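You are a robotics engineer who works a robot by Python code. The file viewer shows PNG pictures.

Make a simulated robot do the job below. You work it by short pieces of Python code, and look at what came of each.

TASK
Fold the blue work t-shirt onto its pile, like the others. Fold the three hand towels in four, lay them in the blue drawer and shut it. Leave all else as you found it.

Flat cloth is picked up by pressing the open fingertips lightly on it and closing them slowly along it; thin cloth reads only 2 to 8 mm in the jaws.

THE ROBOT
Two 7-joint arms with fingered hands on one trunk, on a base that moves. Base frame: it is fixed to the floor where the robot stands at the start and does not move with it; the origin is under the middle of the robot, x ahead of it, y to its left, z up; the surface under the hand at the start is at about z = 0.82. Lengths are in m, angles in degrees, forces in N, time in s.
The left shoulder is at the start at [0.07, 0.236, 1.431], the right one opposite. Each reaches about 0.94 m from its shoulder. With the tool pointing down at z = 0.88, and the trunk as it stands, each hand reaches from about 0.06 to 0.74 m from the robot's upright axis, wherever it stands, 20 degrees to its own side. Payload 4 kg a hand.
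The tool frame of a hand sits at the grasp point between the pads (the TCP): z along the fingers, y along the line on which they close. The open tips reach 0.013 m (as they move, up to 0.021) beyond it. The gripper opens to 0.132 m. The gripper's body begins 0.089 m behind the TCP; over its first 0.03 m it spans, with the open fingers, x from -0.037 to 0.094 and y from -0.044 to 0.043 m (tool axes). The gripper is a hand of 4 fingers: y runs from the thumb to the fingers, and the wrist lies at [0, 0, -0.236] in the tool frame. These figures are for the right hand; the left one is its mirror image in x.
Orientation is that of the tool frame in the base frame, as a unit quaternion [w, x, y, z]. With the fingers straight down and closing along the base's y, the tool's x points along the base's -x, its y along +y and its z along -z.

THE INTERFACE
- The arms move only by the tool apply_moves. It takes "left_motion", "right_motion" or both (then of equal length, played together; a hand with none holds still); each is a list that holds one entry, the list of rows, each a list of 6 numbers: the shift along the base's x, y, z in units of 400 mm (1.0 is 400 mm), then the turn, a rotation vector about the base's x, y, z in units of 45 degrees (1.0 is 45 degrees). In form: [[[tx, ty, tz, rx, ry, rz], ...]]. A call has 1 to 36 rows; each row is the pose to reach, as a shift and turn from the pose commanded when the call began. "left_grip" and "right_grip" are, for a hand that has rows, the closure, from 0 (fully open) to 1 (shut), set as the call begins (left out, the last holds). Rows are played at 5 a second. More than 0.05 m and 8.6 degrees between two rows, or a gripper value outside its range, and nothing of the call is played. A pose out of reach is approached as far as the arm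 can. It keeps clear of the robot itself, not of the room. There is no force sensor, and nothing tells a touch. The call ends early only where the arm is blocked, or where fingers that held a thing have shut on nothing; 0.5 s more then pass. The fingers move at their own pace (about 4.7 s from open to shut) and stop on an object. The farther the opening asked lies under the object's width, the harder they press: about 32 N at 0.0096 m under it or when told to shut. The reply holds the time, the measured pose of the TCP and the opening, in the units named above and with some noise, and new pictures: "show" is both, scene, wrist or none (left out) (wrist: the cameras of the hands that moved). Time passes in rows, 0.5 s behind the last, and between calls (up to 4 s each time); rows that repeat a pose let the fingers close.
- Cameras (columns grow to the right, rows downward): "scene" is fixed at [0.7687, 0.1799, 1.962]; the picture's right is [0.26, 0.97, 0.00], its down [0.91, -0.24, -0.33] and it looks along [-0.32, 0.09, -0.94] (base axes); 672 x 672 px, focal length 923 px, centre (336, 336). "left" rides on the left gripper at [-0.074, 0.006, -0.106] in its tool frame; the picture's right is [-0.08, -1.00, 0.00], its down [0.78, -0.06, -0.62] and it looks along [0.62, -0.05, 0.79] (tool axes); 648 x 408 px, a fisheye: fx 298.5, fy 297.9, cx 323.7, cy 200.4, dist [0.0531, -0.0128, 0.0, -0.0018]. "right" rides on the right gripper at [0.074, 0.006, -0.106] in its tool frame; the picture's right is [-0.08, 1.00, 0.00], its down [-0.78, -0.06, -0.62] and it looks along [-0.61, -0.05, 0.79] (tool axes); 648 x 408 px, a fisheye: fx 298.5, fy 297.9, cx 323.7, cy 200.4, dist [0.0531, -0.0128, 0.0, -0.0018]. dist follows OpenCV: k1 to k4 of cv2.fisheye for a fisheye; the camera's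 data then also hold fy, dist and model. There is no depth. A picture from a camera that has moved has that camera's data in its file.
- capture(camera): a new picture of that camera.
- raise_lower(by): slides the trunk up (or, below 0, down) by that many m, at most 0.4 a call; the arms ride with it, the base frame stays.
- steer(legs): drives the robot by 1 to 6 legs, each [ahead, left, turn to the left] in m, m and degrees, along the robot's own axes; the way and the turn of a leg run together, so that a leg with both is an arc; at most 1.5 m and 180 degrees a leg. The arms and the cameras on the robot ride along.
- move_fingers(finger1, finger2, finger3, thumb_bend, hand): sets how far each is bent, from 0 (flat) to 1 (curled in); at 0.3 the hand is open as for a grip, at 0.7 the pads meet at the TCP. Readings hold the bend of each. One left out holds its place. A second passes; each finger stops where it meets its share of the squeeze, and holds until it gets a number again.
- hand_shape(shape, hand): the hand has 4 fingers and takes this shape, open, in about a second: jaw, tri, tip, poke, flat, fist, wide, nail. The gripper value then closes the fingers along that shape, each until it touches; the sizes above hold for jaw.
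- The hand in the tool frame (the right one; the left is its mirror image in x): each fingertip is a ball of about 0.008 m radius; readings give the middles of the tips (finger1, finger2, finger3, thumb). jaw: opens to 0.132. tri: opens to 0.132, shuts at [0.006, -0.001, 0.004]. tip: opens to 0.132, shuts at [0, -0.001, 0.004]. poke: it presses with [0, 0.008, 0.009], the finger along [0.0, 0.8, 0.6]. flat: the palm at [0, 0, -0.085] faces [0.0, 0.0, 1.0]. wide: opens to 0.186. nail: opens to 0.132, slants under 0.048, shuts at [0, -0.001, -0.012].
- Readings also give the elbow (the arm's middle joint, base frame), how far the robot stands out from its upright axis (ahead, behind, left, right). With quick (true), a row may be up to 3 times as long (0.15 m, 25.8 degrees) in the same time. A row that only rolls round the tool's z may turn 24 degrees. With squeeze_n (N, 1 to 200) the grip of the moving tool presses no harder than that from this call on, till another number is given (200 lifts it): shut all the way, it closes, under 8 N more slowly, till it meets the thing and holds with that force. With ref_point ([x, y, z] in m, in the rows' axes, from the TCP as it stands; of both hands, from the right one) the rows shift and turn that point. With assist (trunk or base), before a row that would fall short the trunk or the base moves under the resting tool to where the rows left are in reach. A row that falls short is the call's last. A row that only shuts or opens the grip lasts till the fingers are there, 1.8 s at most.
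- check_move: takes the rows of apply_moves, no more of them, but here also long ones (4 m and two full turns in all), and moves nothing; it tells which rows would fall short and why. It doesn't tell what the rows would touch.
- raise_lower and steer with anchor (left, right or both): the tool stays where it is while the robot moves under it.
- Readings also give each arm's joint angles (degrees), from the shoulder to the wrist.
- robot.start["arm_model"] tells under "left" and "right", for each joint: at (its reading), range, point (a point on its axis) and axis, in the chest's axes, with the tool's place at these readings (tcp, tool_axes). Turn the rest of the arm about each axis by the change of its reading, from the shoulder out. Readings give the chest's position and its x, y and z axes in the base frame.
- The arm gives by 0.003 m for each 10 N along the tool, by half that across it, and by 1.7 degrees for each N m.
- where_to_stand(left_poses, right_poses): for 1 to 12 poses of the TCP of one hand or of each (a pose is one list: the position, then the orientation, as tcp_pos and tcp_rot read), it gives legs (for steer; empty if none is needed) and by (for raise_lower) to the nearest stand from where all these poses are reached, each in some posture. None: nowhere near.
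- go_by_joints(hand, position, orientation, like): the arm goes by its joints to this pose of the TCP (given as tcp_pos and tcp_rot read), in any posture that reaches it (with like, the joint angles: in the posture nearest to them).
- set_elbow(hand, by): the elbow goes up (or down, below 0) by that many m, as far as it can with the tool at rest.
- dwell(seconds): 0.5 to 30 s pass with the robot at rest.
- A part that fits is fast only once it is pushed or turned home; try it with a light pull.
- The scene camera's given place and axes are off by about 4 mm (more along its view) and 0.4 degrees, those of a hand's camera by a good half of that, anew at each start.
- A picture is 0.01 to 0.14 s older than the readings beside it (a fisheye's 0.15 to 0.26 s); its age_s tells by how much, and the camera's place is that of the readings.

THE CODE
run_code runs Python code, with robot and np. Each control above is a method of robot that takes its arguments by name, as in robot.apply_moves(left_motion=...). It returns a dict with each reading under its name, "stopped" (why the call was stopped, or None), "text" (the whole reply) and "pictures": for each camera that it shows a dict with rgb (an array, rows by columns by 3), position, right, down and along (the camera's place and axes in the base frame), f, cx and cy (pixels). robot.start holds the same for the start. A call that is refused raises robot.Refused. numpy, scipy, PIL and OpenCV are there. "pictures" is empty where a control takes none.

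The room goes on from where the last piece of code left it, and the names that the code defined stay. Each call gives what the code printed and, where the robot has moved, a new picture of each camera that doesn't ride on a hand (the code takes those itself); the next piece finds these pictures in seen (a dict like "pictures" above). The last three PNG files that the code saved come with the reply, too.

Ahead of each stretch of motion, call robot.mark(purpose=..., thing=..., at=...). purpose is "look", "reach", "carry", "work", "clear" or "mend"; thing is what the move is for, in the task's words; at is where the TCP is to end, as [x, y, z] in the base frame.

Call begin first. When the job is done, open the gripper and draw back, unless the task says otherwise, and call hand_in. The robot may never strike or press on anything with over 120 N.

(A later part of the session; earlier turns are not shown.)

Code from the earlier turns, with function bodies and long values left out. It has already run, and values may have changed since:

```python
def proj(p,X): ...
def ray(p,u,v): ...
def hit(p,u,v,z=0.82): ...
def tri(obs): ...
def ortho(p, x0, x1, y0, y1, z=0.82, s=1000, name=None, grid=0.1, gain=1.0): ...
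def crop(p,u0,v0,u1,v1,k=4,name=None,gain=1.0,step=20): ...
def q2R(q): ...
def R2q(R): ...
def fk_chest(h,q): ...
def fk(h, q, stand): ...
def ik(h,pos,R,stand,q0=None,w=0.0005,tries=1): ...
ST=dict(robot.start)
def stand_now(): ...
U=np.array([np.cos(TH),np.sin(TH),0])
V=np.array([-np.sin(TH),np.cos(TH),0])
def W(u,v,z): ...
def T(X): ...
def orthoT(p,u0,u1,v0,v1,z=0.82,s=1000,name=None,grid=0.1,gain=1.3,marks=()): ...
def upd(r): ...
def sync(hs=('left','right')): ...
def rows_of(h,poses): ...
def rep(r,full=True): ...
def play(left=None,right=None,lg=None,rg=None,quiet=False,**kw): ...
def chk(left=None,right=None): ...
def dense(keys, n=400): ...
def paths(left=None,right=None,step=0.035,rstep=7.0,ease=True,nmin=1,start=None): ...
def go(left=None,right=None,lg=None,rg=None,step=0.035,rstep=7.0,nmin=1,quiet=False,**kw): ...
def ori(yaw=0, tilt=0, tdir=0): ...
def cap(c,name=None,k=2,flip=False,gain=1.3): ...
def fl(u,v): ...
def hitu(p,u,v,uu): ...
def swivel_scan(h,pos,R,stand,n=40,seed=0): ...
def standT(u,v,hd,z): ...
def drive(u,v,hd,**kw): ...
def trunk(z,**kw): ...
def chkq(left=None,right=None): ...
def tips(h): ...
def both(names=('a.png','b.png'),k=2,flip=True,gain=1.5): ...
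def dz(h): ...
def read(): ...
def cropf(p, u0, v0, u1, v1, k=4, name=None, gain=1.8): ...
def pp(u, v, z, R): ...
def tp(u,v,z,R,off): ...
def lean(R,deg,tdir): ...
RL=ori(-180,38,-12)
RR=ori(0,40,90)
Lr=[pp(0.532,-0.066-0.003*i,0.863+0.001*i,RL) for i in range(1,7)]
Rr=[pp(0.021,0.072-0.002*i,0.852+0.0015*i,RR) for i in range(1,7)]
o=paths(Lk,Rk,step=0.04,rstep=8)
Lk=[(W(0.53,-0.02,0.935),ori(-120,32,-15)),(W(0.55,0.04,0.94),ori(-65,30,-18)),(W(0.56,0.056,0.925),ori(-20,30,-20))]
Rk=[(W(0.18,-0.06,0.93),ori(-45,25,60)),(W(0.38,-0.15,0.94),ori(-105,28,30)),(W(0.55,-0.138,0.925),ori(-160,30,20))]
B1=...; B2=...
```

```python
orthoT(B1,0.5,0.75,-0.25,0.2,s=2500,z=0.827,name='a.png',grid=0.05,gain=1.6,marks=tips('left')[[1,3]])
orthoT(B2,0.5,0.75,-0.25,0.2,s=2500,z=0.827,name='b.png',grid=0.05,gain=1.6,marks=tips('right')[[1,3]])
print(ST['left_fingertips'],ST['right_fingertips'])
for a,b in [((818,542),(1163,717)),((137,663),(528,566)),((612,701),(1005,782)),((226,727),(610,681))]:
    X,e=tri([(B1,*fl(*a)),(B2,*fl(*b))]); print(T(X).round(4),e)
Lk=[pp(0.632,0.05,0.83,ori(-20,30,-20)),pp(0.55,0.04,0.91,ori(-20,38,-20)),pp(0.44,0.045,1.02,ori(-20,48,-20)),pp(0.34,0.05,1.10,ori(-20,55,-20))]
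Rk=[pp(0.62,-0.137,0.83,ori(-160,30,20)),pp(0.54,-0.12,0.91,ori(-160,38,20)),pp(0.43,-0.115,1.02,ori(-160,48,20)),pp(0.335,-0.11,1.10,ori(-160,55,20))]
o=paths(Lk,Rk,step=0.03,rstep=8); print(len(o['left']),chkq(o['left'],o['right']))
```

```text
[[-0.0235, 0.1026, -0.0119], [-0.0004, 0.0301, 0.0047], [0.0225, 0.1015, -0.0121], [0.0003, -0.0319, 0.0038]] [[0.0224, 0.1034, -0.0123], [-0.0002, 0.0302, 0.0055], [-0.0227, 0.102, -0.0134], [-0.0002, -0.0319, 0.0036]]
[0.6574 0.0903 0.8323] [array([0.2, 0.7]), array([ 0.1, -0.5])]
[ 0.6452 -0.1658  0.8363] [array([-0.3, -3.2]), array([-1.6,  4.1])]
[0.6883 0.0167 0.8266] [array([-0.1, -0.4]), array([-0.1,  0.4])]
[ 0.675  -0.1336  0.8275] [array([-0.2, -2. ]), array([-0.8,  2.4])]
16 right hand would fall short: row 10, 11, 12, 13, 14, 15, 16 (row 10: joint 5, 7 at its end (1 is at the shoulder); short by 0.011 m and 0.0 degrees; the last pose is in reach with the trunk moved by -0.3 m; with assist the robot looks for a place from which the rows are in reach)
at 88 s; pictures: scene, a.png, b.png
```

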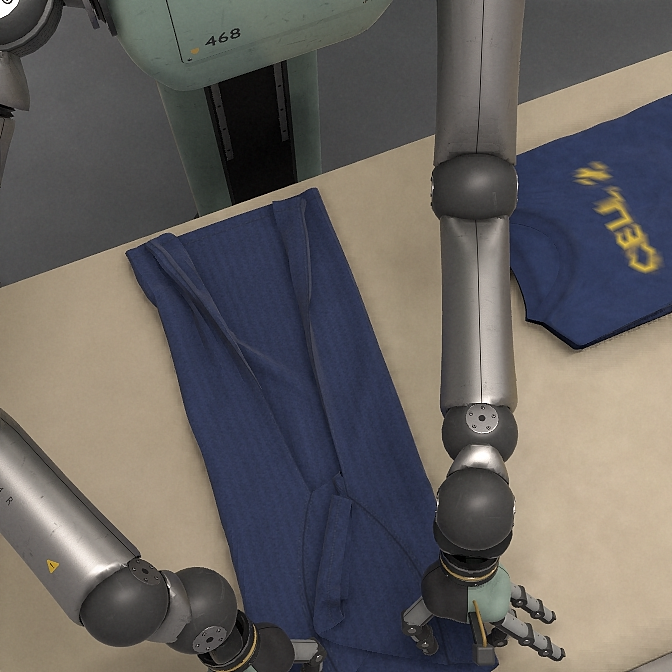

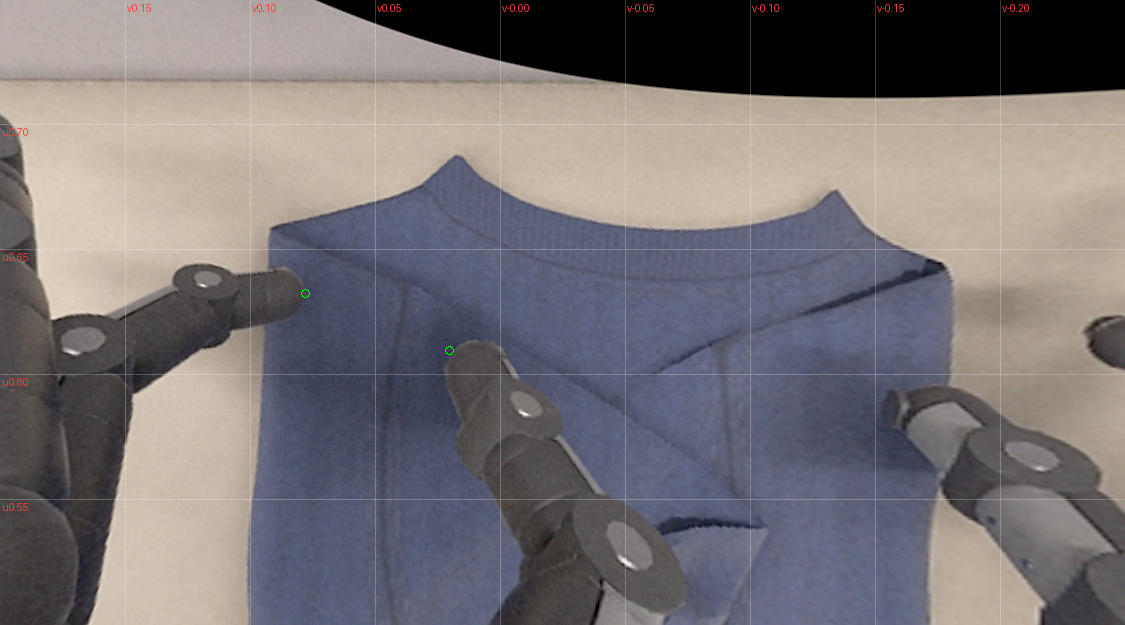

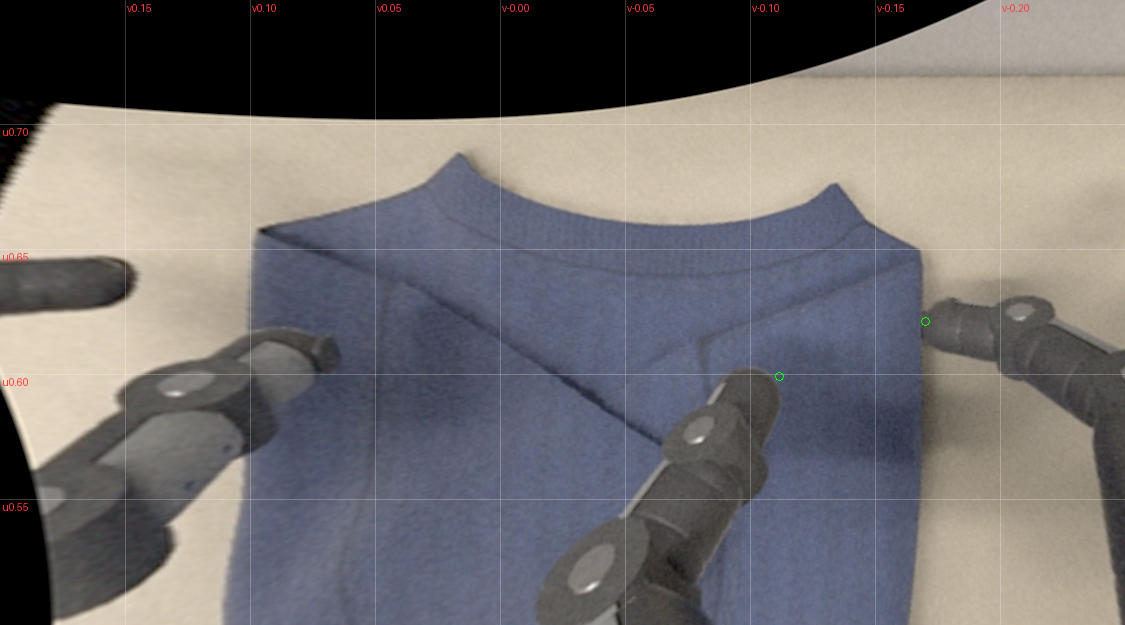

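```python
r=robot.set_elbow(hand='right',by=-0.11); upd(r); sync(); rep(r)
RL=lean(ori(-20,30,-20),0.8,70); RR=lean(ori(-160,30,20),1.6,-70)
Lg=(0.623,0.053); Rg=(0.615,-0.132)
Lk=[pp(*Lg,0.83,RL),pp(0.55,0.04,0.91,ori(-20,38,-20)),pp(0.44,0.045,1.02,ori(-20,48,-20)),pp(0.34,0.05,1.10,ori(-20,55,-20))]
Rk=[pp(*Rg,0.83,RR),pp(0.54,-0.115,0.91,ori(-160,38,20)),pp(0.43,-0.11,1.02,ori(-160,48,20)),pp(0.335,-0.105,1.10,ori(-160,55,20))]
o=paths(Lk,Rk,step=0.03,rstep=8); c=chkq(o['left'],o['right']); print(c)
if 'every' in c:
    go([pp(*Lg,0.845,RL),pp(*Lg,0.831,RL)],[pp(*Rg,0.845,RR),pp(*Rg,0.831,RR)],step=0.012)
    print(tips('left').round(4),tips('right').round(4))
```

```text
t=89.9 stopped=None
 L uvz=[0.6195 0.0501 0.8798] err_mm=[0. 0. 0.] 0.0deg w=0.0442 q=[34.6, -10.6, -21.5, 64.8, -5.0, -70.3, 99.4] elb=[0.18 0.25 1.05]
 R uvz=[ 0.609  -0.1433  0.8789] err_mm=[0. 0. 0.] 0.0deg w=0.0446 q=[34.7, 17.5, -9.1, 71.6, -62.2, -58.2, 138.7] elb=[ 0.18 -0.25  1.06]
 base=[0.0611, 0.2541, 6.6] chest z=1.3148 out=[0.79, 0.29, 0.3, 0.4]
right hand would fall short: row 10, 11, 12, 13, 14, 15, 16 (row 10: joint 5, 7 at its end (1 is at the shoulder); short by 0.012 m and 0.0 degrees; the last pose is in reach with the trunk moved by -0.3 m; with assist the robot looks for a place from which the rows are in reach)
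at 90 s; pictures: scene
```

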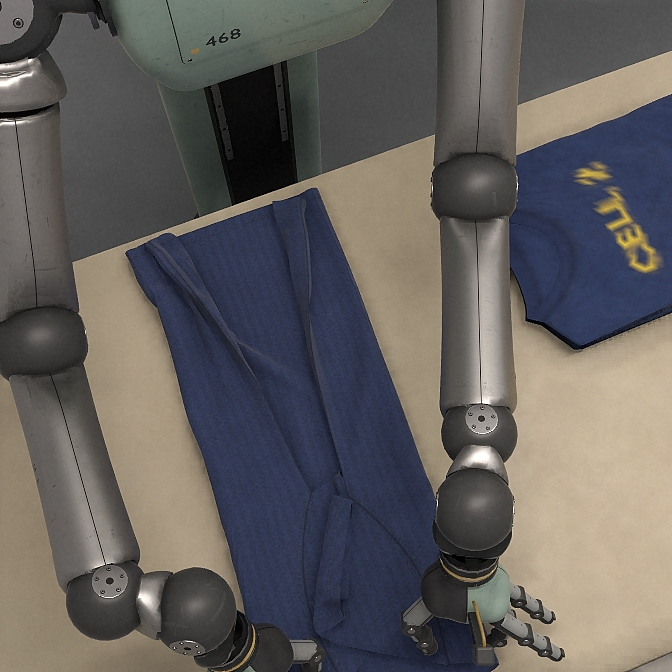

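```python
for yr,tr,dr,tl,dl in [(-160,50,5,55,-30),(-160,45,0,55,-30),(-150,45,5,50,-30),(-160,40,10,50,-25),(-145,50,10,55,-28),(-160,55,-5,55,-35)]:
    f=lambda a,b,s:a+(b-a)*s
    Lk=[pp(*Lg,0.83,RL)]+[pp(u,v,z,ori(-20,f(30,tl,s),f(-20,dl,s))) for u,v,z,s in [(0.55,0.04,0.91,.35),(0.44,0.045,1.02,.7),(0.34,0.05,1.10,1)]]
    Rk=[pp(*Rg,0.83,RR)]+[pp(u,v,z,ori(f(-160,yr,s),f(30,tr,s),f(20,dr,s))) for u,v,z,s in [(0.54,-0.115,0.91,.35),(0.43,-0.11,1.02,.7),(0.335,-0.105,1.10,1)]]
    o=paths(Lk,Rk,step=0.03,rstep=8); print((yr,tr,dr,tl,dl),chkq(o['left'],o['right']))
```

```text
(-160, 50, 5, 55, -30) right hand would fall short: row 9, 10, 11, 12, 13, 14, 15, 16 (row 9: joint 5, 7 at its end (1 is at the shoulder); short by 0.02 m and 1.0 degrees; the last pose is in reach with the trunk moved by -0.3 m; with assist the robot looks for a place from which the rows are in reach)
(-160, 45, 0, 55, -30) right hand would fall short: row 14, 15, 16 (row 14: joint 4 at its end (1 is at the shoulder); short by 0.029 m and 1.0 degrees; the last pose is in reach with the trunk moved by -0.25 m; with assist the robot looks for a place from which the rows are in reach)
(-150, 45, 5, 50, -30) right hand would fall short: row 9, 10, 11, 12, 13, 14, 15, 16 (row 9: joint 5, 7 at its end (1 is at the shoulder); short by 0.032 m and 1.0 degrees; the last pose is in reach with the trunk moved by -0.25 m; with assist the robot looks for a place from which the rows are in reach)
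(-160, 40, 10, 50, -25) right hand would fall short: row 8, 9, 10, 11, 12, 13, 14, 15, 16 (row 8: joint 5, 7 at its end (1 is at the shoulder); short by 0.028 m and 1.0 degrees; the last pose is in reach with the trunk moved by -0.2 m; with assist the robot looks for a place from which the rows are in reach)
(-145, 50, 10, 55, -28) right hand would fall short: row 10, 11, 12, 13, 14, 15, 16 (row 10: joint 5, 7 at its end (1 is at the shoulder); short by 0.031 m and 1.0 degrees; the last pose is in reach with the trunk moved by -0.3 m; with assist the robot looks for a place from which the rows are in reach)
(-160, 55, -5, 55, -35) left hand would fall short: row 16 (row 16: joint 4 at its end (1 is at the shoulder); short by 0.004 m and 0.0 degrees; another posture of the arm reaches the last pose; with assist the robot looks for a place from which the rows are in reach) | right hand would fall short: row 13, 14, 15, 16 (row 13: the arm would meet the robot's body; short by 0.012 m and 1.0 degrees; the last pose is in reach with the trunk moved by -0.3 m; with assist the robot looks for a place from which the rows are in reach)
at 90 s; pictures: scene
```

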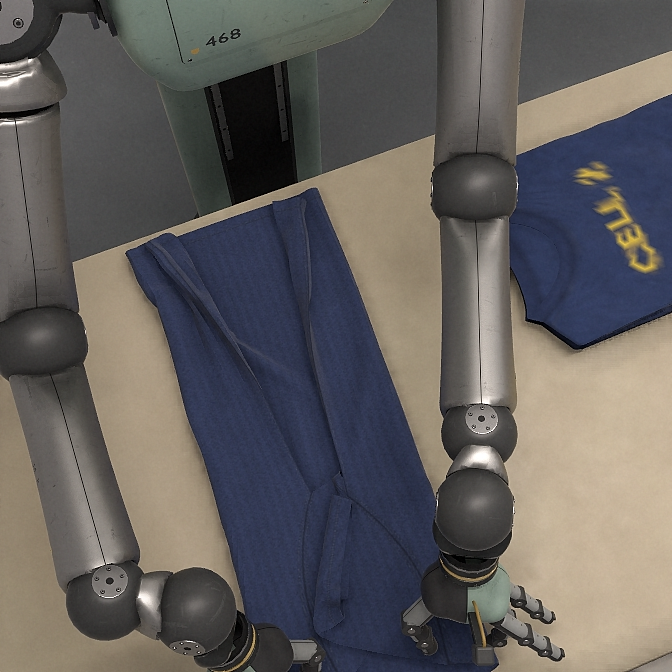

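```python
Lg=(0.621,0.054); Rg=(0.612,-0.132)
for dr,dl in [(0,-28),(-5,-30),(5,-25)]:
  for t2 in [40,48]:
    RL=lean(ori(dl,30,dl),0.8,90+dl); RR=lean(ori(-180+dr,30,dr),1.6,-90+dr)
    Lk=[pp(*Lg,0.83,RL),pp(0.55,0.04,0.90,ori(dl,(30+t2)/2,dl)),pp(0.46,0.045,0.99,ori(dl,t2,dl))]
    Rk=[pp(*Rg,0.83,RR),pp(0.54,-0.11,0.90,ori(-180+dr,(30+t2)/2,dr)),pp(0.45,-0.105,0.99,ori(-180+dr,t2,dr))]
    o=paths(Lk,Rk,step=0.03,rstep=8); print(dr,dl,t2,chkq(o['left'],o['right']))
```

```text
0 -28 40 every row is in reach
0 -28 48 every row is in reach
-5 -30 40 left hand would fall short: row 11, 12 (row 11: the arm would meet the robot's body; short by 0.01 m and 0.0 degrees; another posture of the arm reaches the last pose; with assist the robot looks for a place from which the rows are in reach)
-5 -30 48 every row is in reach
5 -25 40 every row is in reach
5 -25 48 every row is in reach
at 90 s; pictures: scene
```

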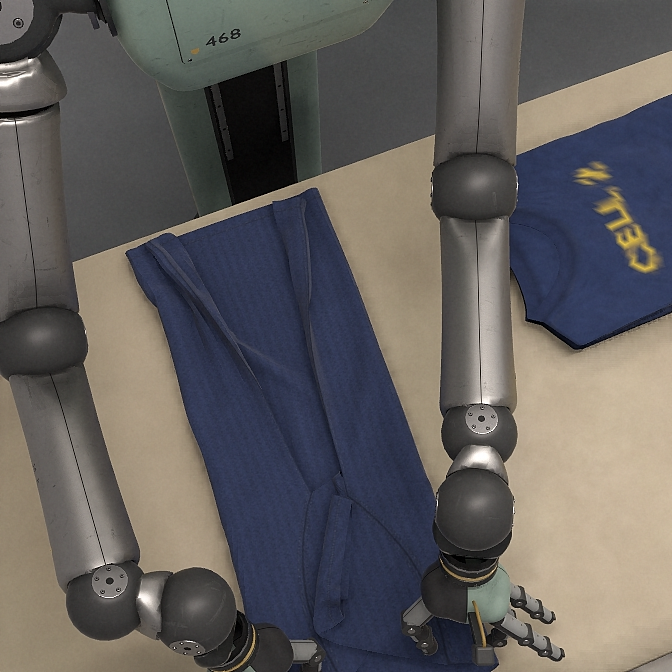

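```python
dr,dl=5,-25
RL=lean(ori(dl,30,dl),0.8,90+dl); RR=lean(ori(-180+dr,30,dr),1.6,-90+dr)
Lg=(0.621,0.054); Rg=(0.610,-0.129)
go([pp(*Lg,0.848,RL),pp(*Lg,0.8305,RL)],[pp(*Rg,0.848,RR),pp(*Rg,0.8305,RR)],step=0.012)
print(tips('left').round(4),tips('right').round(4))
B1=cap('left');B2=cap('right')
cropf(B1,160,100,480,340,3,'a.png',2.0); cropf(B2,160,100,480,340,3,'b.png',2.0)
```

```text
t=91.3 stopped=None
 L uvz=[0.6185 0.0552 0.8377] err_mm=[-0.2  0.2  2.9] 0.2deg w=0.0442 q=[34.2, -10.2, -19.8, 58.6, -7.7, -63.5, 95.6] elb=[0.18 0.25 1.05]
 R uvz=[ 0.6071 -0.1277  0.8397] err_mm=[-0.4  1.4  4.9] 0.6deg w=0.0452 q=[30.4, 17.1, -19.5, 74.2, -39.4, -62.0, 141.3] elb=[ 0.16 -0.24  1.04]
 base=[0.0611, 0.2541, 6.6] chest z=1.3151 out=[0.79, 0.29, 0.3, 0.4]
[[0.6748 0.1419 0.8609]
 [0.6337 0.0813 0.8342]
 [0.6382 0.1579 0.838 ]
 [0.6065 0.0256 0.8339]] [[ 0.6289 -0.229   0.8642]
 [ 0.6123 -0.1576  0.8356]
 [ 0.5896 -0.2315  0.8423]
 [ 0.6054 -0.0957  0.8366]]
at 91 s; pictures: scene, a.png, b.png
```

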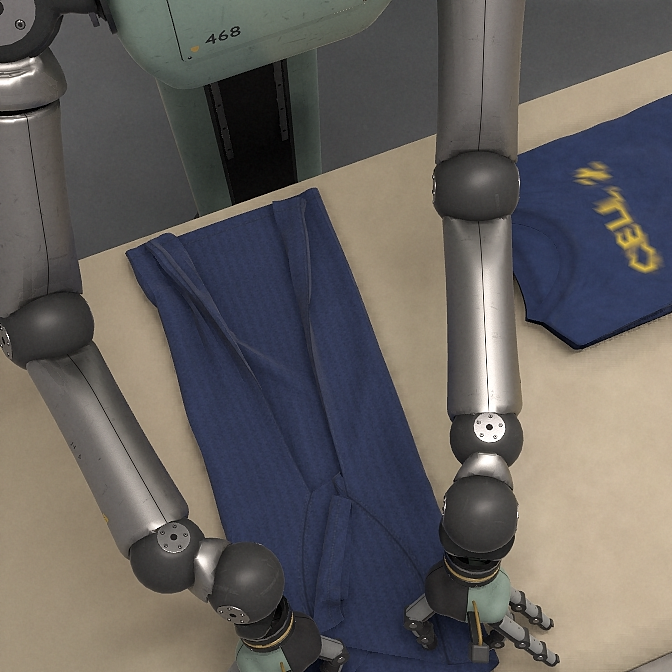

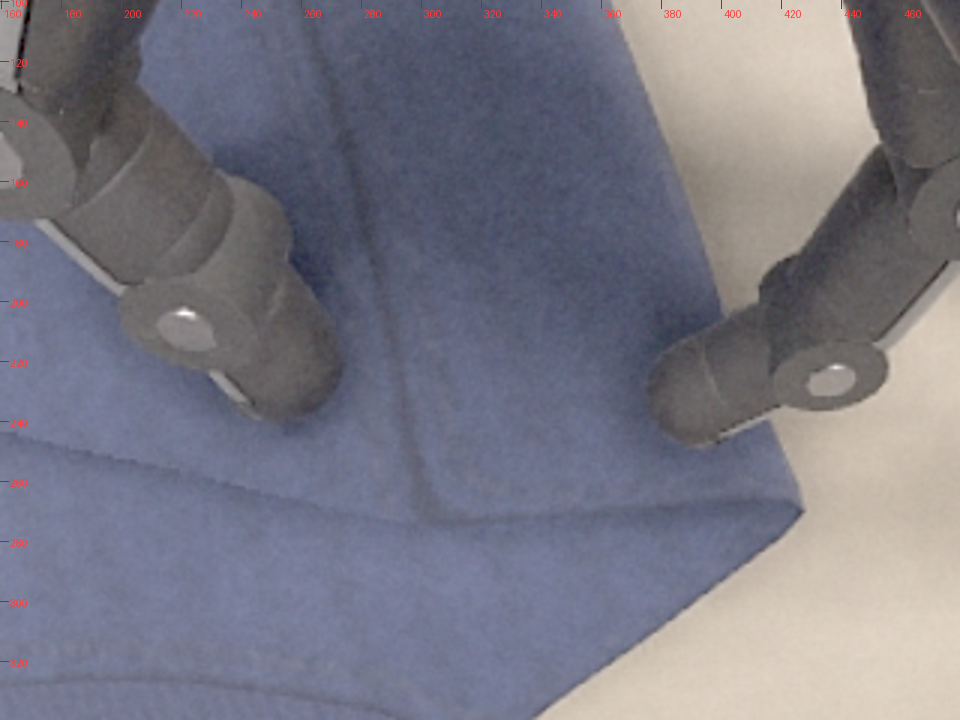

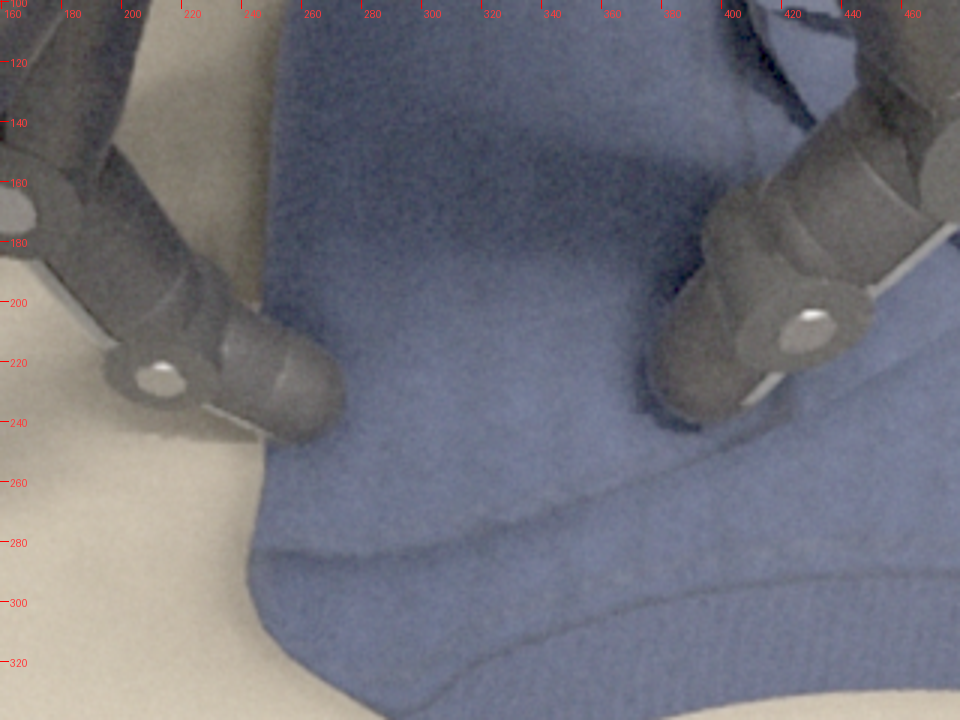

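```python
def inward(R,d):  # shift toward the thumb, level
    y=R.apply([0,-1,0]); y[2]=0; y/=np.linalg.norm(y); return np.array([y@U,y@V])*d
robot.mark(purpose='work',thing='blue work t-shirt: fold in half',at=[float(x) for x in W(0.06,0.06,0.86)])
n=9
Lr=[pp(*(np.array(Lg)+inward(RL,0.016*min(1,(i+1)/7))),0.8305,RL) for i in range(n)]
Rr=[pp(*(np.array(Rg)+inward(RR,0.016*min(1,(i+1)/7))),0.8315,RR) for i in range(n)]
play(Lr,Rr,lg=1,rg=1,squeeze_n=14)
print(ST['left_fingertips'],ST['right_fingertips'])
go([pp(0.608,0.040,0.85,RL),pp(0.585,0.041,0.875,ori(dl,33,dl))],[pp(0.603,-0.113,0.85,RR),pp(0.58,-0.112,0.875,ori(-180+dr,33,dr))],step=0.015)
print(ST['left_fingertips'],ST['right_fingertips'])
B1,B2=both()
```

```text
t=93.6 stopped=None
 L uvz=[0.6121 0.0407 0.8388] err_mm=[0.2 0.2 4. ] 0.3deg w=0.0 q=[33.8, -11.0, -21.5, 59.0, -6.2, -63.7, 96.1] elb=[0.18 0.24 1.05]
 R uvz=[ 0.6059 -0.1116  0.8406] err_mm=[-0.2  1.5  4.8] 0.4deg w=0.0026 q=[30.5, 16.0, -20.8, 74.6, -38.0, -63.2, 141.3] elb=[ 0.16 -0.23  1.04]
 base=[0.0611, 0.2541, 6.6] chest z=1.3149 out=[0.79, 0.29, 0.3, 0.39]
[[-0.0235, 0.1026, -0.0119], [-0.001, 0.0113, 0.0057], [0.0225, 0.1015, -0.0121], [-0.0001, -0.0107, 0.0051]] [[0.0224, 0.1034, -0.0123], [0.0002, 0.0089, 0.0077], [-0.0227, 0.102, -0.0134], [-0.0001, -0.0149, 0.0041]]
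t=95.2 stopped=None
 L uvz=[0.5833 0.0429 0.8796] err_mm=[0.8 0.8 0.4] 0.3deg w=0.0 q=[26.7, -9.3, -22.5, 76.0, -5.8, -70.8, 96.2] elb=[0.14 0.25 1.02]
 R uvz=[ 0.5774 -0.1118  0.8788] err_mm=[ 0.1  0.5 -0.4] 0.2deg w=0.003 q=[24.2, 14.8, -12.3, 87.8, -46.1, -68.8, 144.6] elb=[ 0.13 -0.23  1.02]
 base=[0.0611, 0.2541, 6.6] chest z=1.3146 out=[0.76, 0.29, 0.3, 0.39]
[[-0.023, 0.0788, 0.0035], [0.0006, 0.0097, 0.0065], [0.023, 0.0843, 0.0008], [0.0001, -0.0109, 0.0038]] [[0.0235, 0.084, 0.0015], [-0.0002, 0.0062, 0.0053], [-0.0228, 0.0843, 0.0007], [0.0004, -0.0144, 0.0024]]
at 95 s; pictures: scene, a.png, b.png
```

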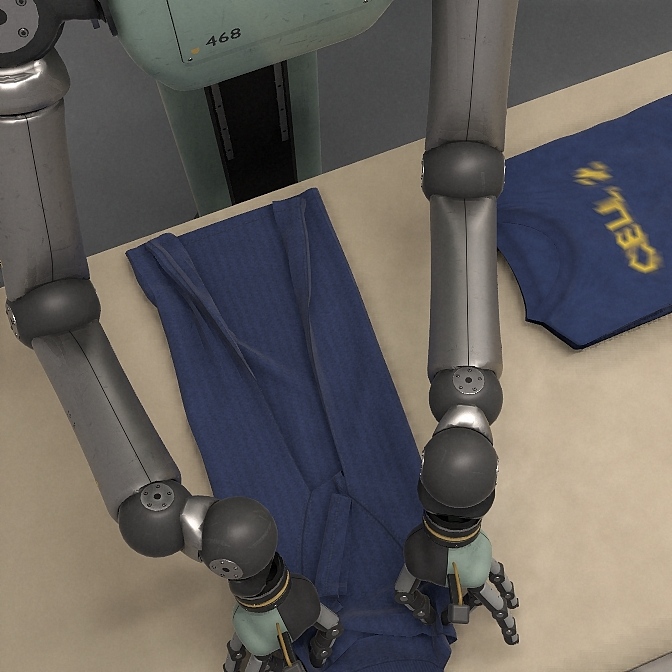

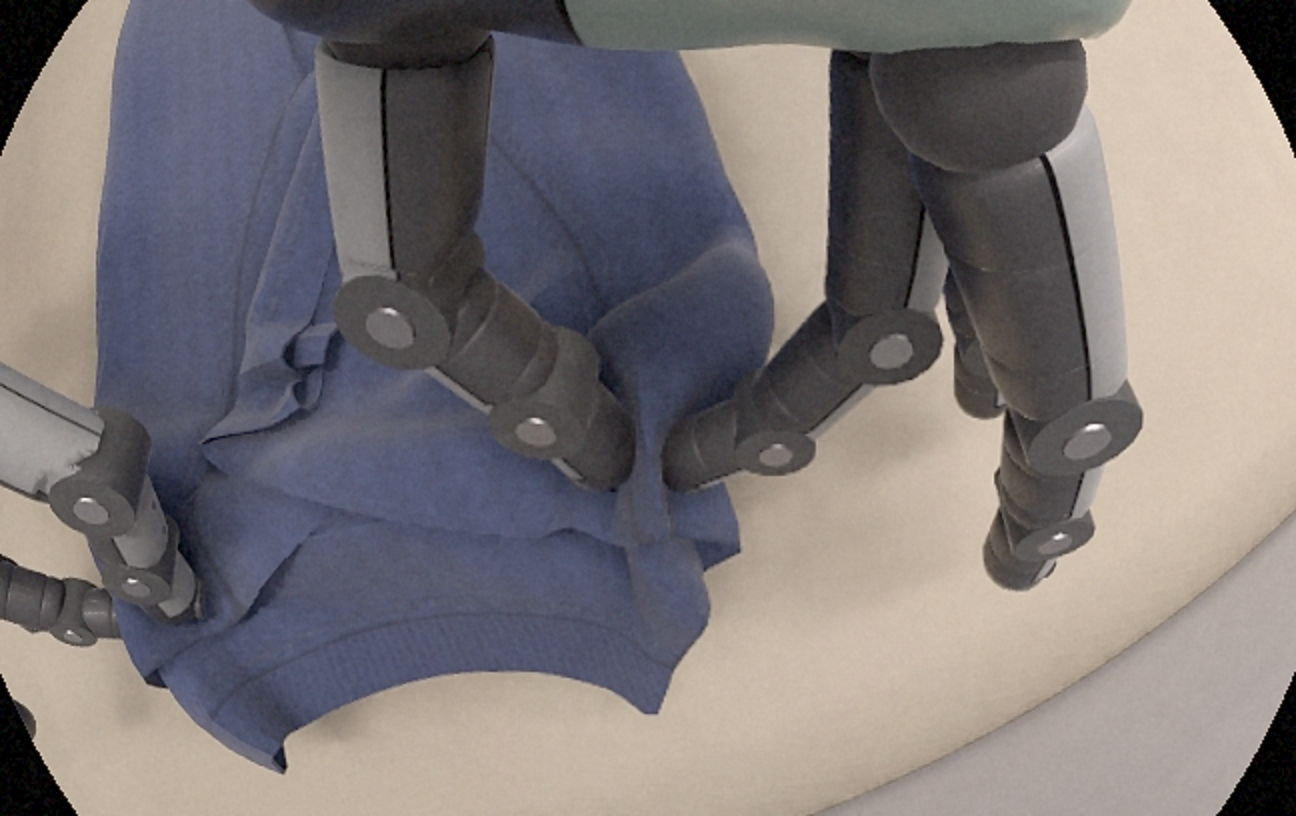

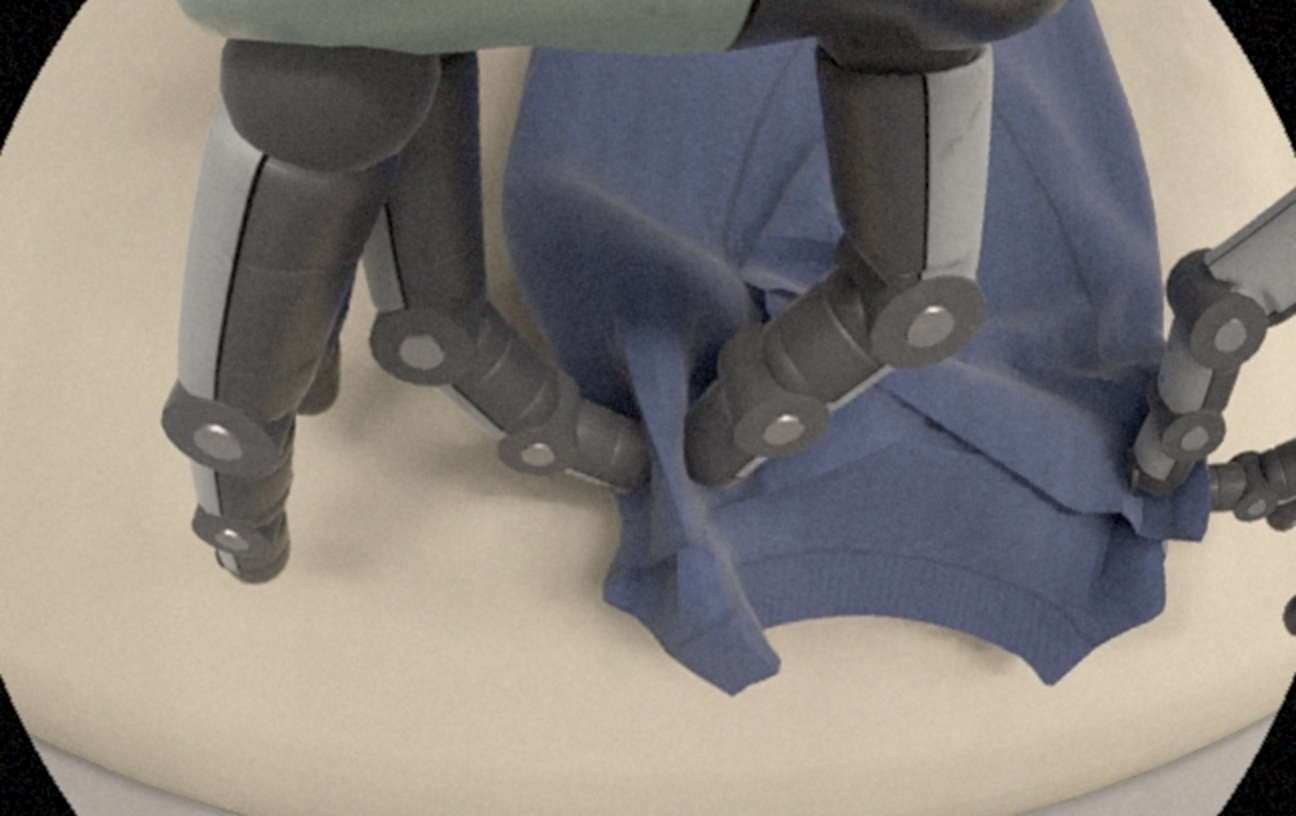

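```python
Lk=[pp(0.53,0.044,0.925,ori(dl,39,dl)),pp(0.46,0.047,0.99,ori(dl,46,dl))]
Rk=[pp(0.525,-0.110,0.925,ori(-180+dr,39,dr)),pp(0.456,-0.107,0.99,ori(-180+dr,46,dr))]
o=paths(Lk,Rk,step=0.025); c=chkq(o['left'],o['right']); print(c)
if 'every' in c:
    go(Lk,Rk,step=0.025)
    drive(-0.385,0.035,0,anchor='both')
    B1,B2=both()
    Lk=[pp(0.39,0.050,1.055,ori(dl,50,dl)),pp(0.335,0.052,1.085,ori(-22,54,-22)),pp(0.28,0.054,1.06,ori(-20,56,-20)),pp(0.16,0.058,0.955,ori(-18,56,-18)),pp(0.052,0.061,0.858,ori(-18,55,-18))]
    Rk=[pp(0.388,-0.104,1.055,ori(-175,50,5)),pp(0.335,-0.102,1.085,ori(-173,54,7)),pp(0.28,-0.10,1.06,ori(-171,56,9)),pp(0.16,-0.096,0.955,ori(-170,56,10)),pp(0.052,-0.093,0.858,ori(-170,55,10))]
    o=paths(Lk,Rk,step=0.025); print(len(o['left']),chkq(o['left'],o['right']))
```

```text
every row is in reach
t=97.9 stopped=None
 L uvz=[0.4569 0.0491 0.9937] err_mm=[0.2 0.6 0.2] 0.4deg w=0.0 q=[11.9, 3.2, -35.4, 117.3, 0.9, -79.8, 102.3] elb=[0.06 0.32 0.98]
 R uvz=[ 0.452  -0.107   0.9939] err_mm=[-0.4  0.3  0.4] 0.1deg w=0.003 q=[3.1, -3.6, 9.3, 128.2, -60.3, -81.5, 137.2] elb=[ 0.01 -0.13  0.97]
 base=[0.0611, 0.2541, 6.6] chest z=1.315 out=[0.63, 0.29, 0.31, 0.32]
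t=104.6 stopped=None
 L uvz=[0.4574 0.0479 0.9934] err_mm=[0. 0. 0.] 0.0deg w=0.0 q=[47.6, -11.4, -3.4, 54.8, -12.8, -57.8, 87.1] elb=[-0.05  0.2   1.11]
 R uvz=[ 0.452  -0.1081  0.9929] err_mm=[0. 0. 0.] 0.0deg w=0.0026 q=[47.7, 10.8, -26.3, 65.6, -25.8, -57.9, 135.4] elb=[-0.05 -0.25  1.1 ]
 base=[-0.2181, 0.1715, 6.9] chest z=1.3149 out=[0.91, 0.29, 0.3, 0.36]
 leg [-0.282 -0.051  0.2  ] stand uv [-0.389  0.037  0.   ] 0.1
23 every row is in reach
at 105 s; pictures: scene, a.png, b.png
```

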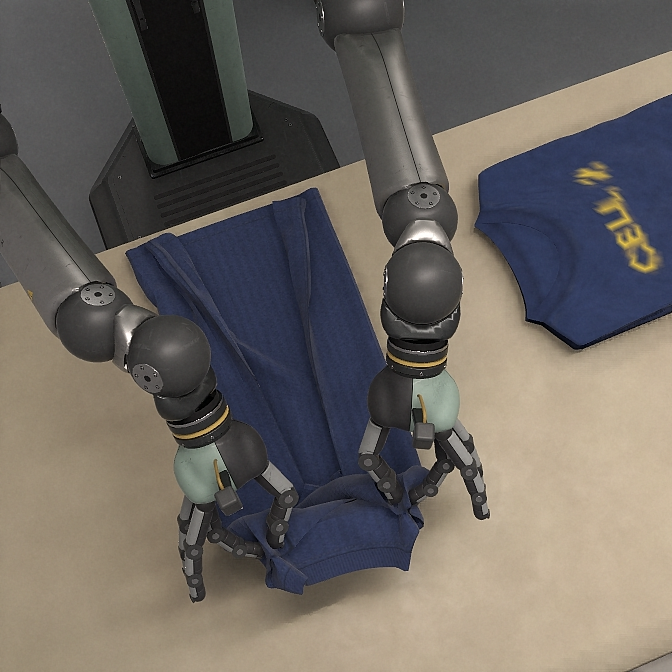

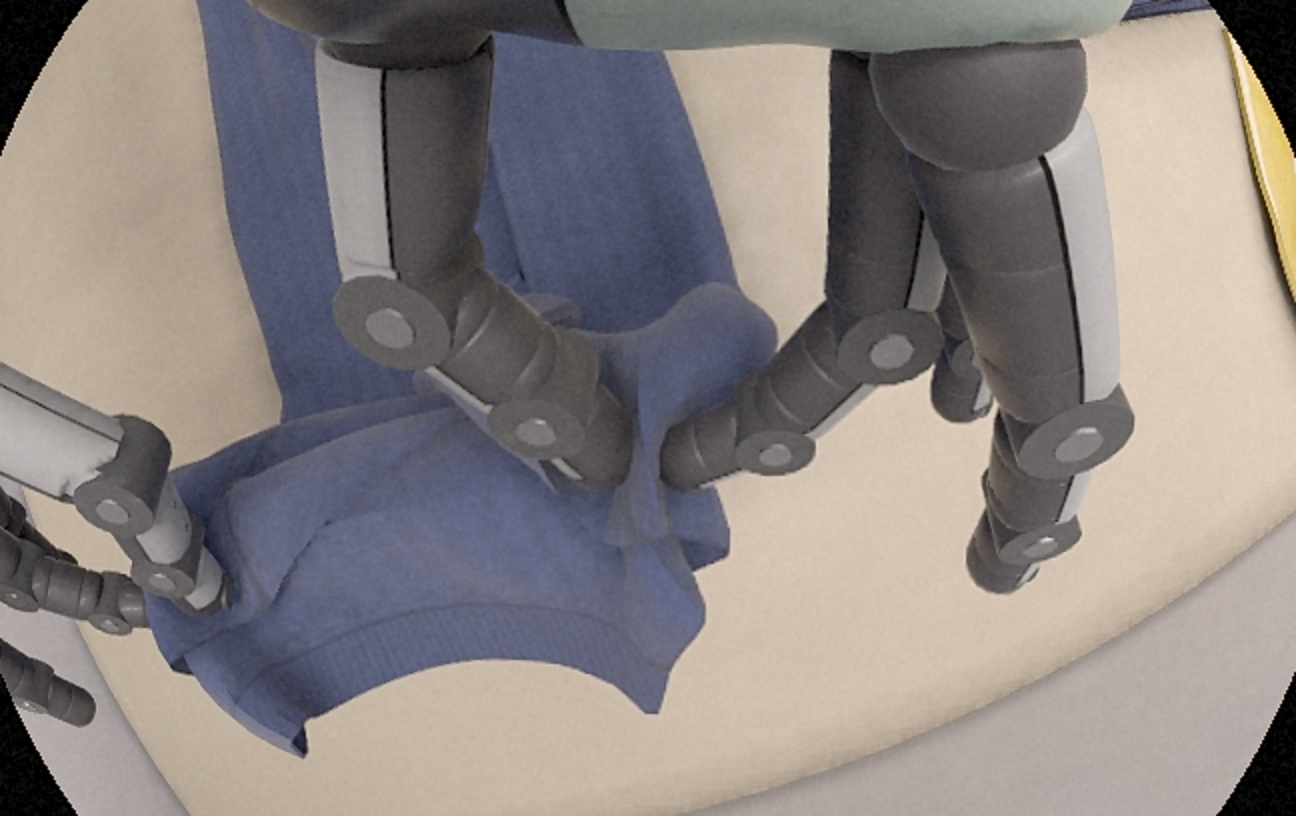

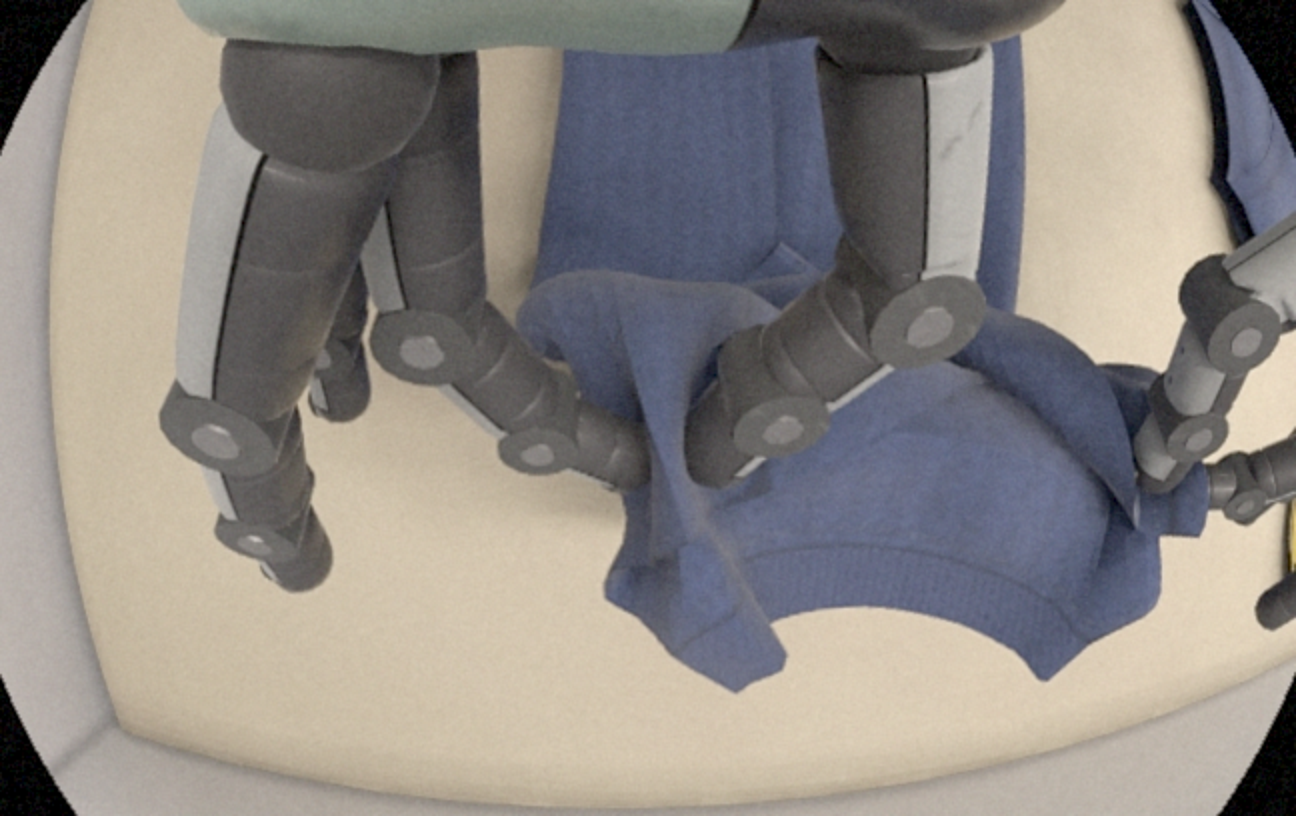

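```python
Lk=[pp(0.41,0.049,1.04,ori(dl,52,dl)),pp(0.355,0.051,1.072,ori(-22,60,-22)),pp(0.295,0.053,1.05,ori(-20,67,-20)),pp(0.215,0.056,0.98,ori(-18,72,-18)),pp(0.15,0.058,0.925,ori(-16,75,-16))]
Rk=[pp(0.408,-0.105,1.04,ori(-175,52,5)),pp(0.355,-0.103,1.072,ori(-173,60,7)),pp(0.295,-0.101,1.05,ori(-171,67,9)),pp(0.215,-0.098,0.98,ori(-170,72,10)),pp(0.15,-0.096,0.925,ori(-170,75,10))]
o=paths(Lk,Rk,step=0.025); c=chkq(o['left'],o['right']); print(c)
if 'every' in c:
    go(Lk,Rk,step=0.025)
    B1,B2=both()
    orthoT(cap('scene'),-0.1,0.6,-0.4,0.4,z=0.83,name='c.png',s=1500,gain=1.6)
```

```text
every row is in reach
t=108.7 stopped=None
 L uvz=[0.1451 0.0592 0.9266] err_mm=[-0.2 -0.1  0.3] 0.3deg w=0.0 q=[-18.0, 2.7, -28.4, 114.7, 13.9, -21.0, 82.2] elb=[-0.4   0.27  0.98]
 R uvz=[ 0.1446 -0.0976  0.9265] err_mm=[-0.7 -0.8  0.2] 0.5deg w=0.0026 q=[1.3, 38.9, -57.7, 118.0, 45.9, -27.2, 109.0] elb=[-0.3  -0.4   1.03]
 base=[-0.218, 0.1715, 6.9] chest z=1.3146 out=[0.58, 0.29, 0.31, 0.51]
at 109 s; pictures: scene, a.png, b.png, c.png
```

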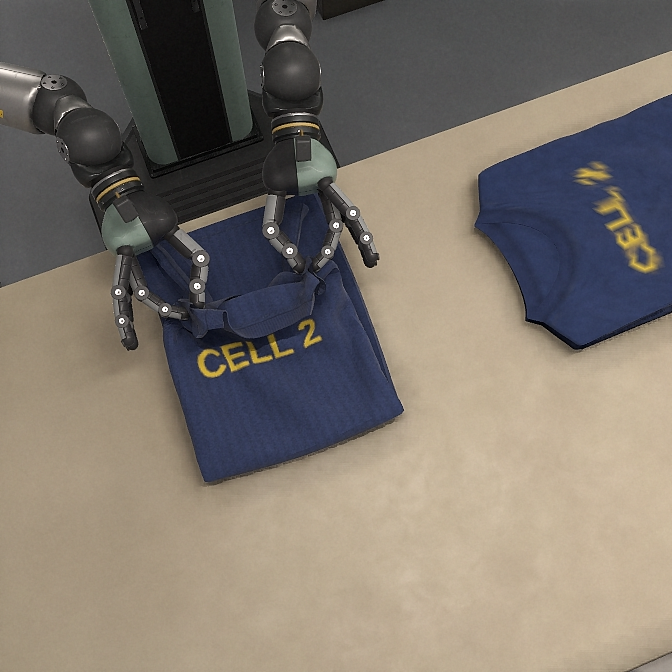

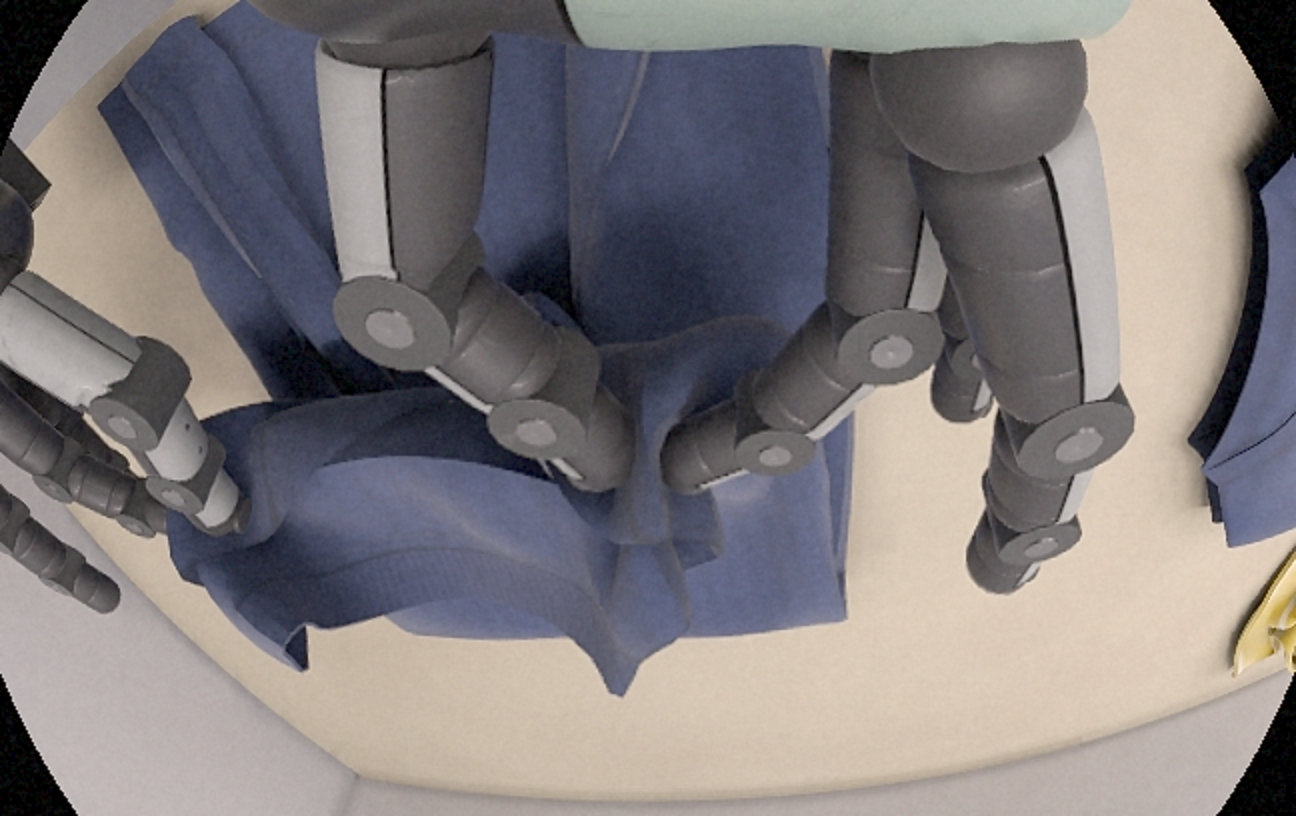

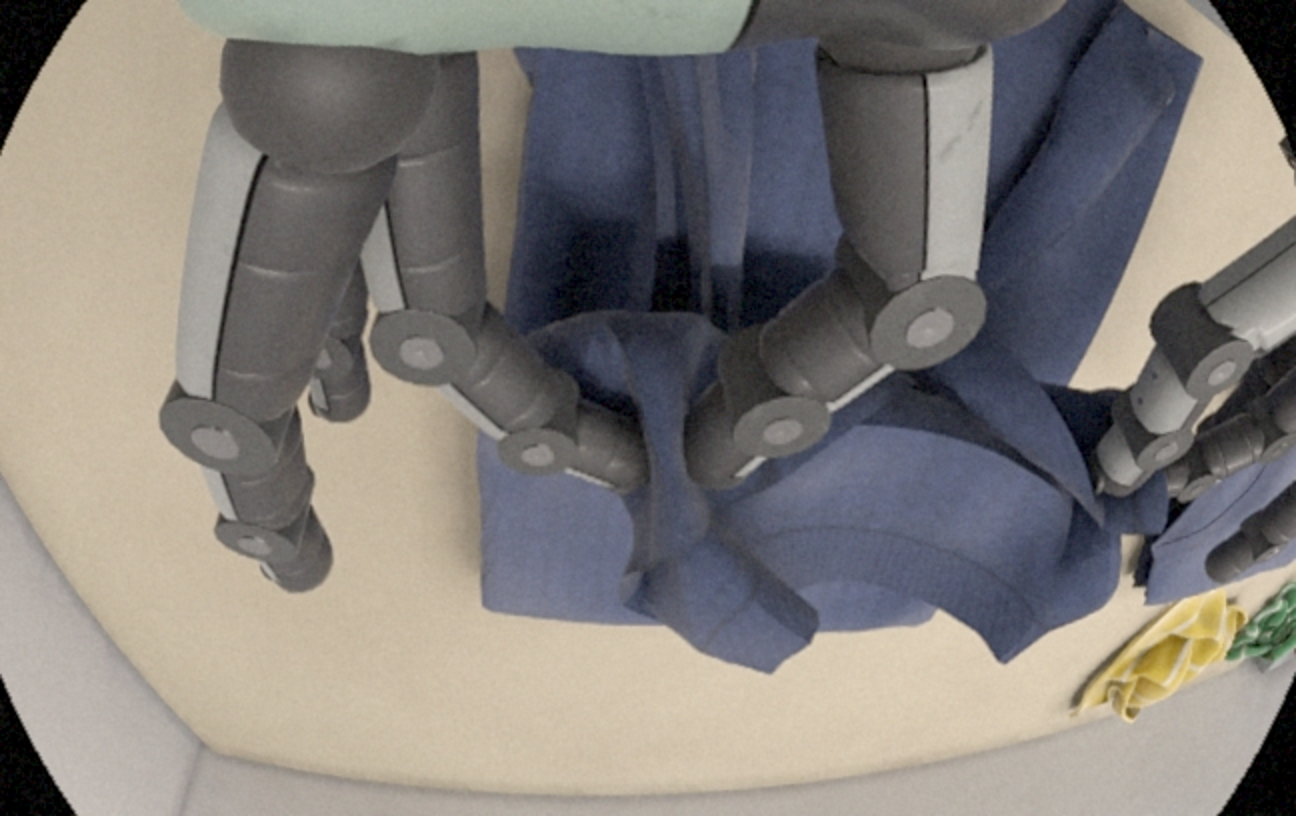

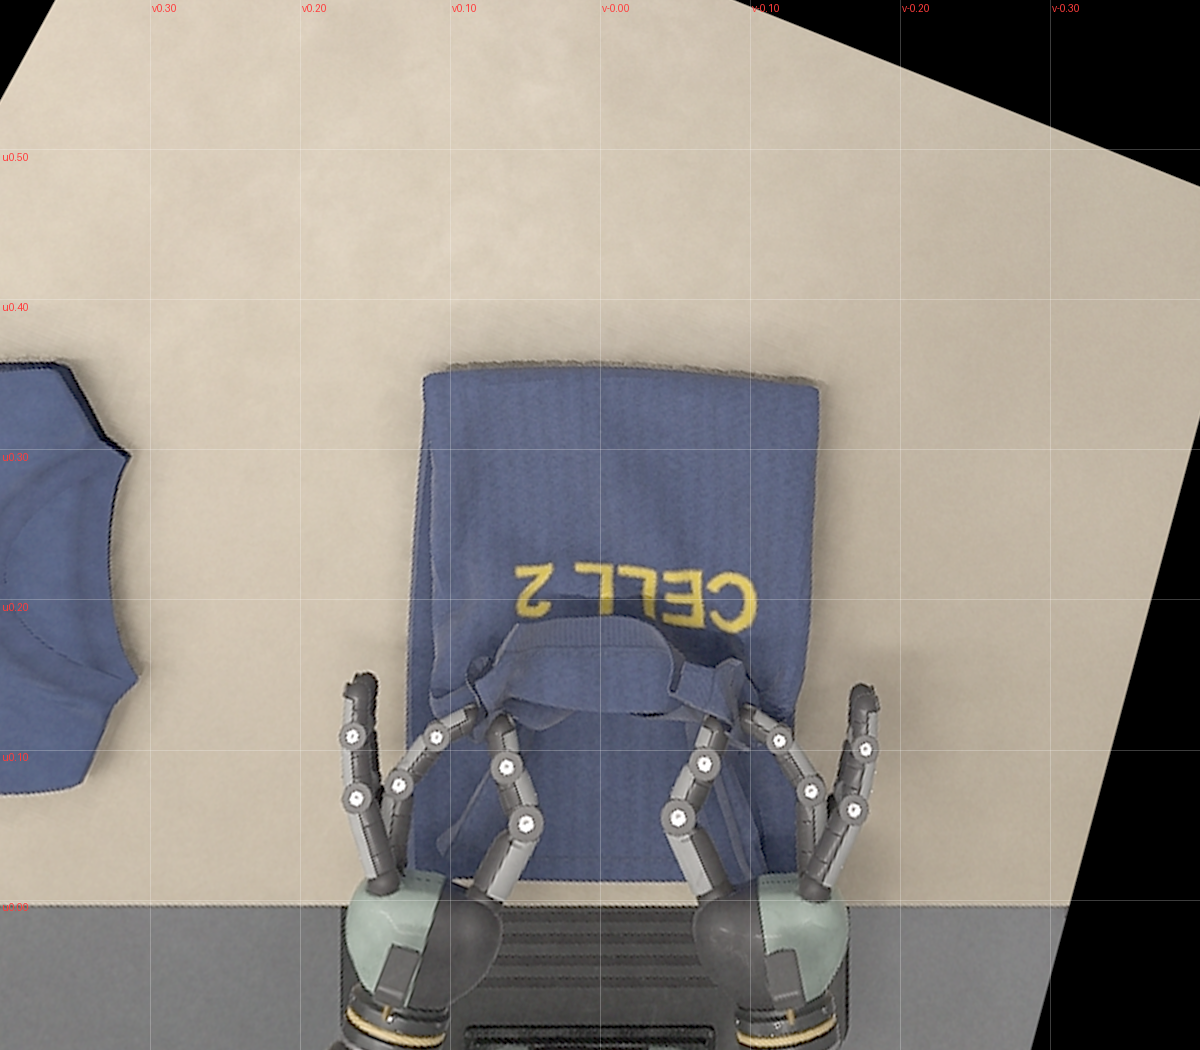

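```python
X,e=tri([(B1,*fl(357,776)),(B2,*fl(205,745))]); print('corner',T(X),e)
X,e=tri([(B1,*fl(320,816)),(B2,*fl(183,816))]); print('corner up',T(X),e)
print([T(hit(B2,*fl(*a),0.82)).round(3) for a in [(205,745),(100,630),(10,490)]])
Sx=cap('scene'); crop(Sx,0,0,200,300,4,'a.png',2.0)
print([T(hit(Sx,*a,0.0)).round(3) for a in [(0,245),(40,228),(10,100),(0,160)]])
```

```text
corner [ 0.70144564 -0.49268978  0.82453672] [array([-0.1,  1. ]), array([ 0.2, -1.2])]
corner up [ 0.60860612 -0.4398546   0.91908987] [array([ 0.7, -2.5]), array([-0.8,  3.1])]
[array([ 0.707, -0.496,  0.82 ]), array([ 0.478, -0.501,  0.82 ]), array([ 0.315, -0.495,  0.82 ])]
[array([-0.544, -0.461,  0.   ]), array([-0.552, -0.362, -0.   ]), array([-0.917, -0.335, -0.   ]), array([-0.763, -0.402,  0.   ])]
at 109 s; pictures: a.png
```

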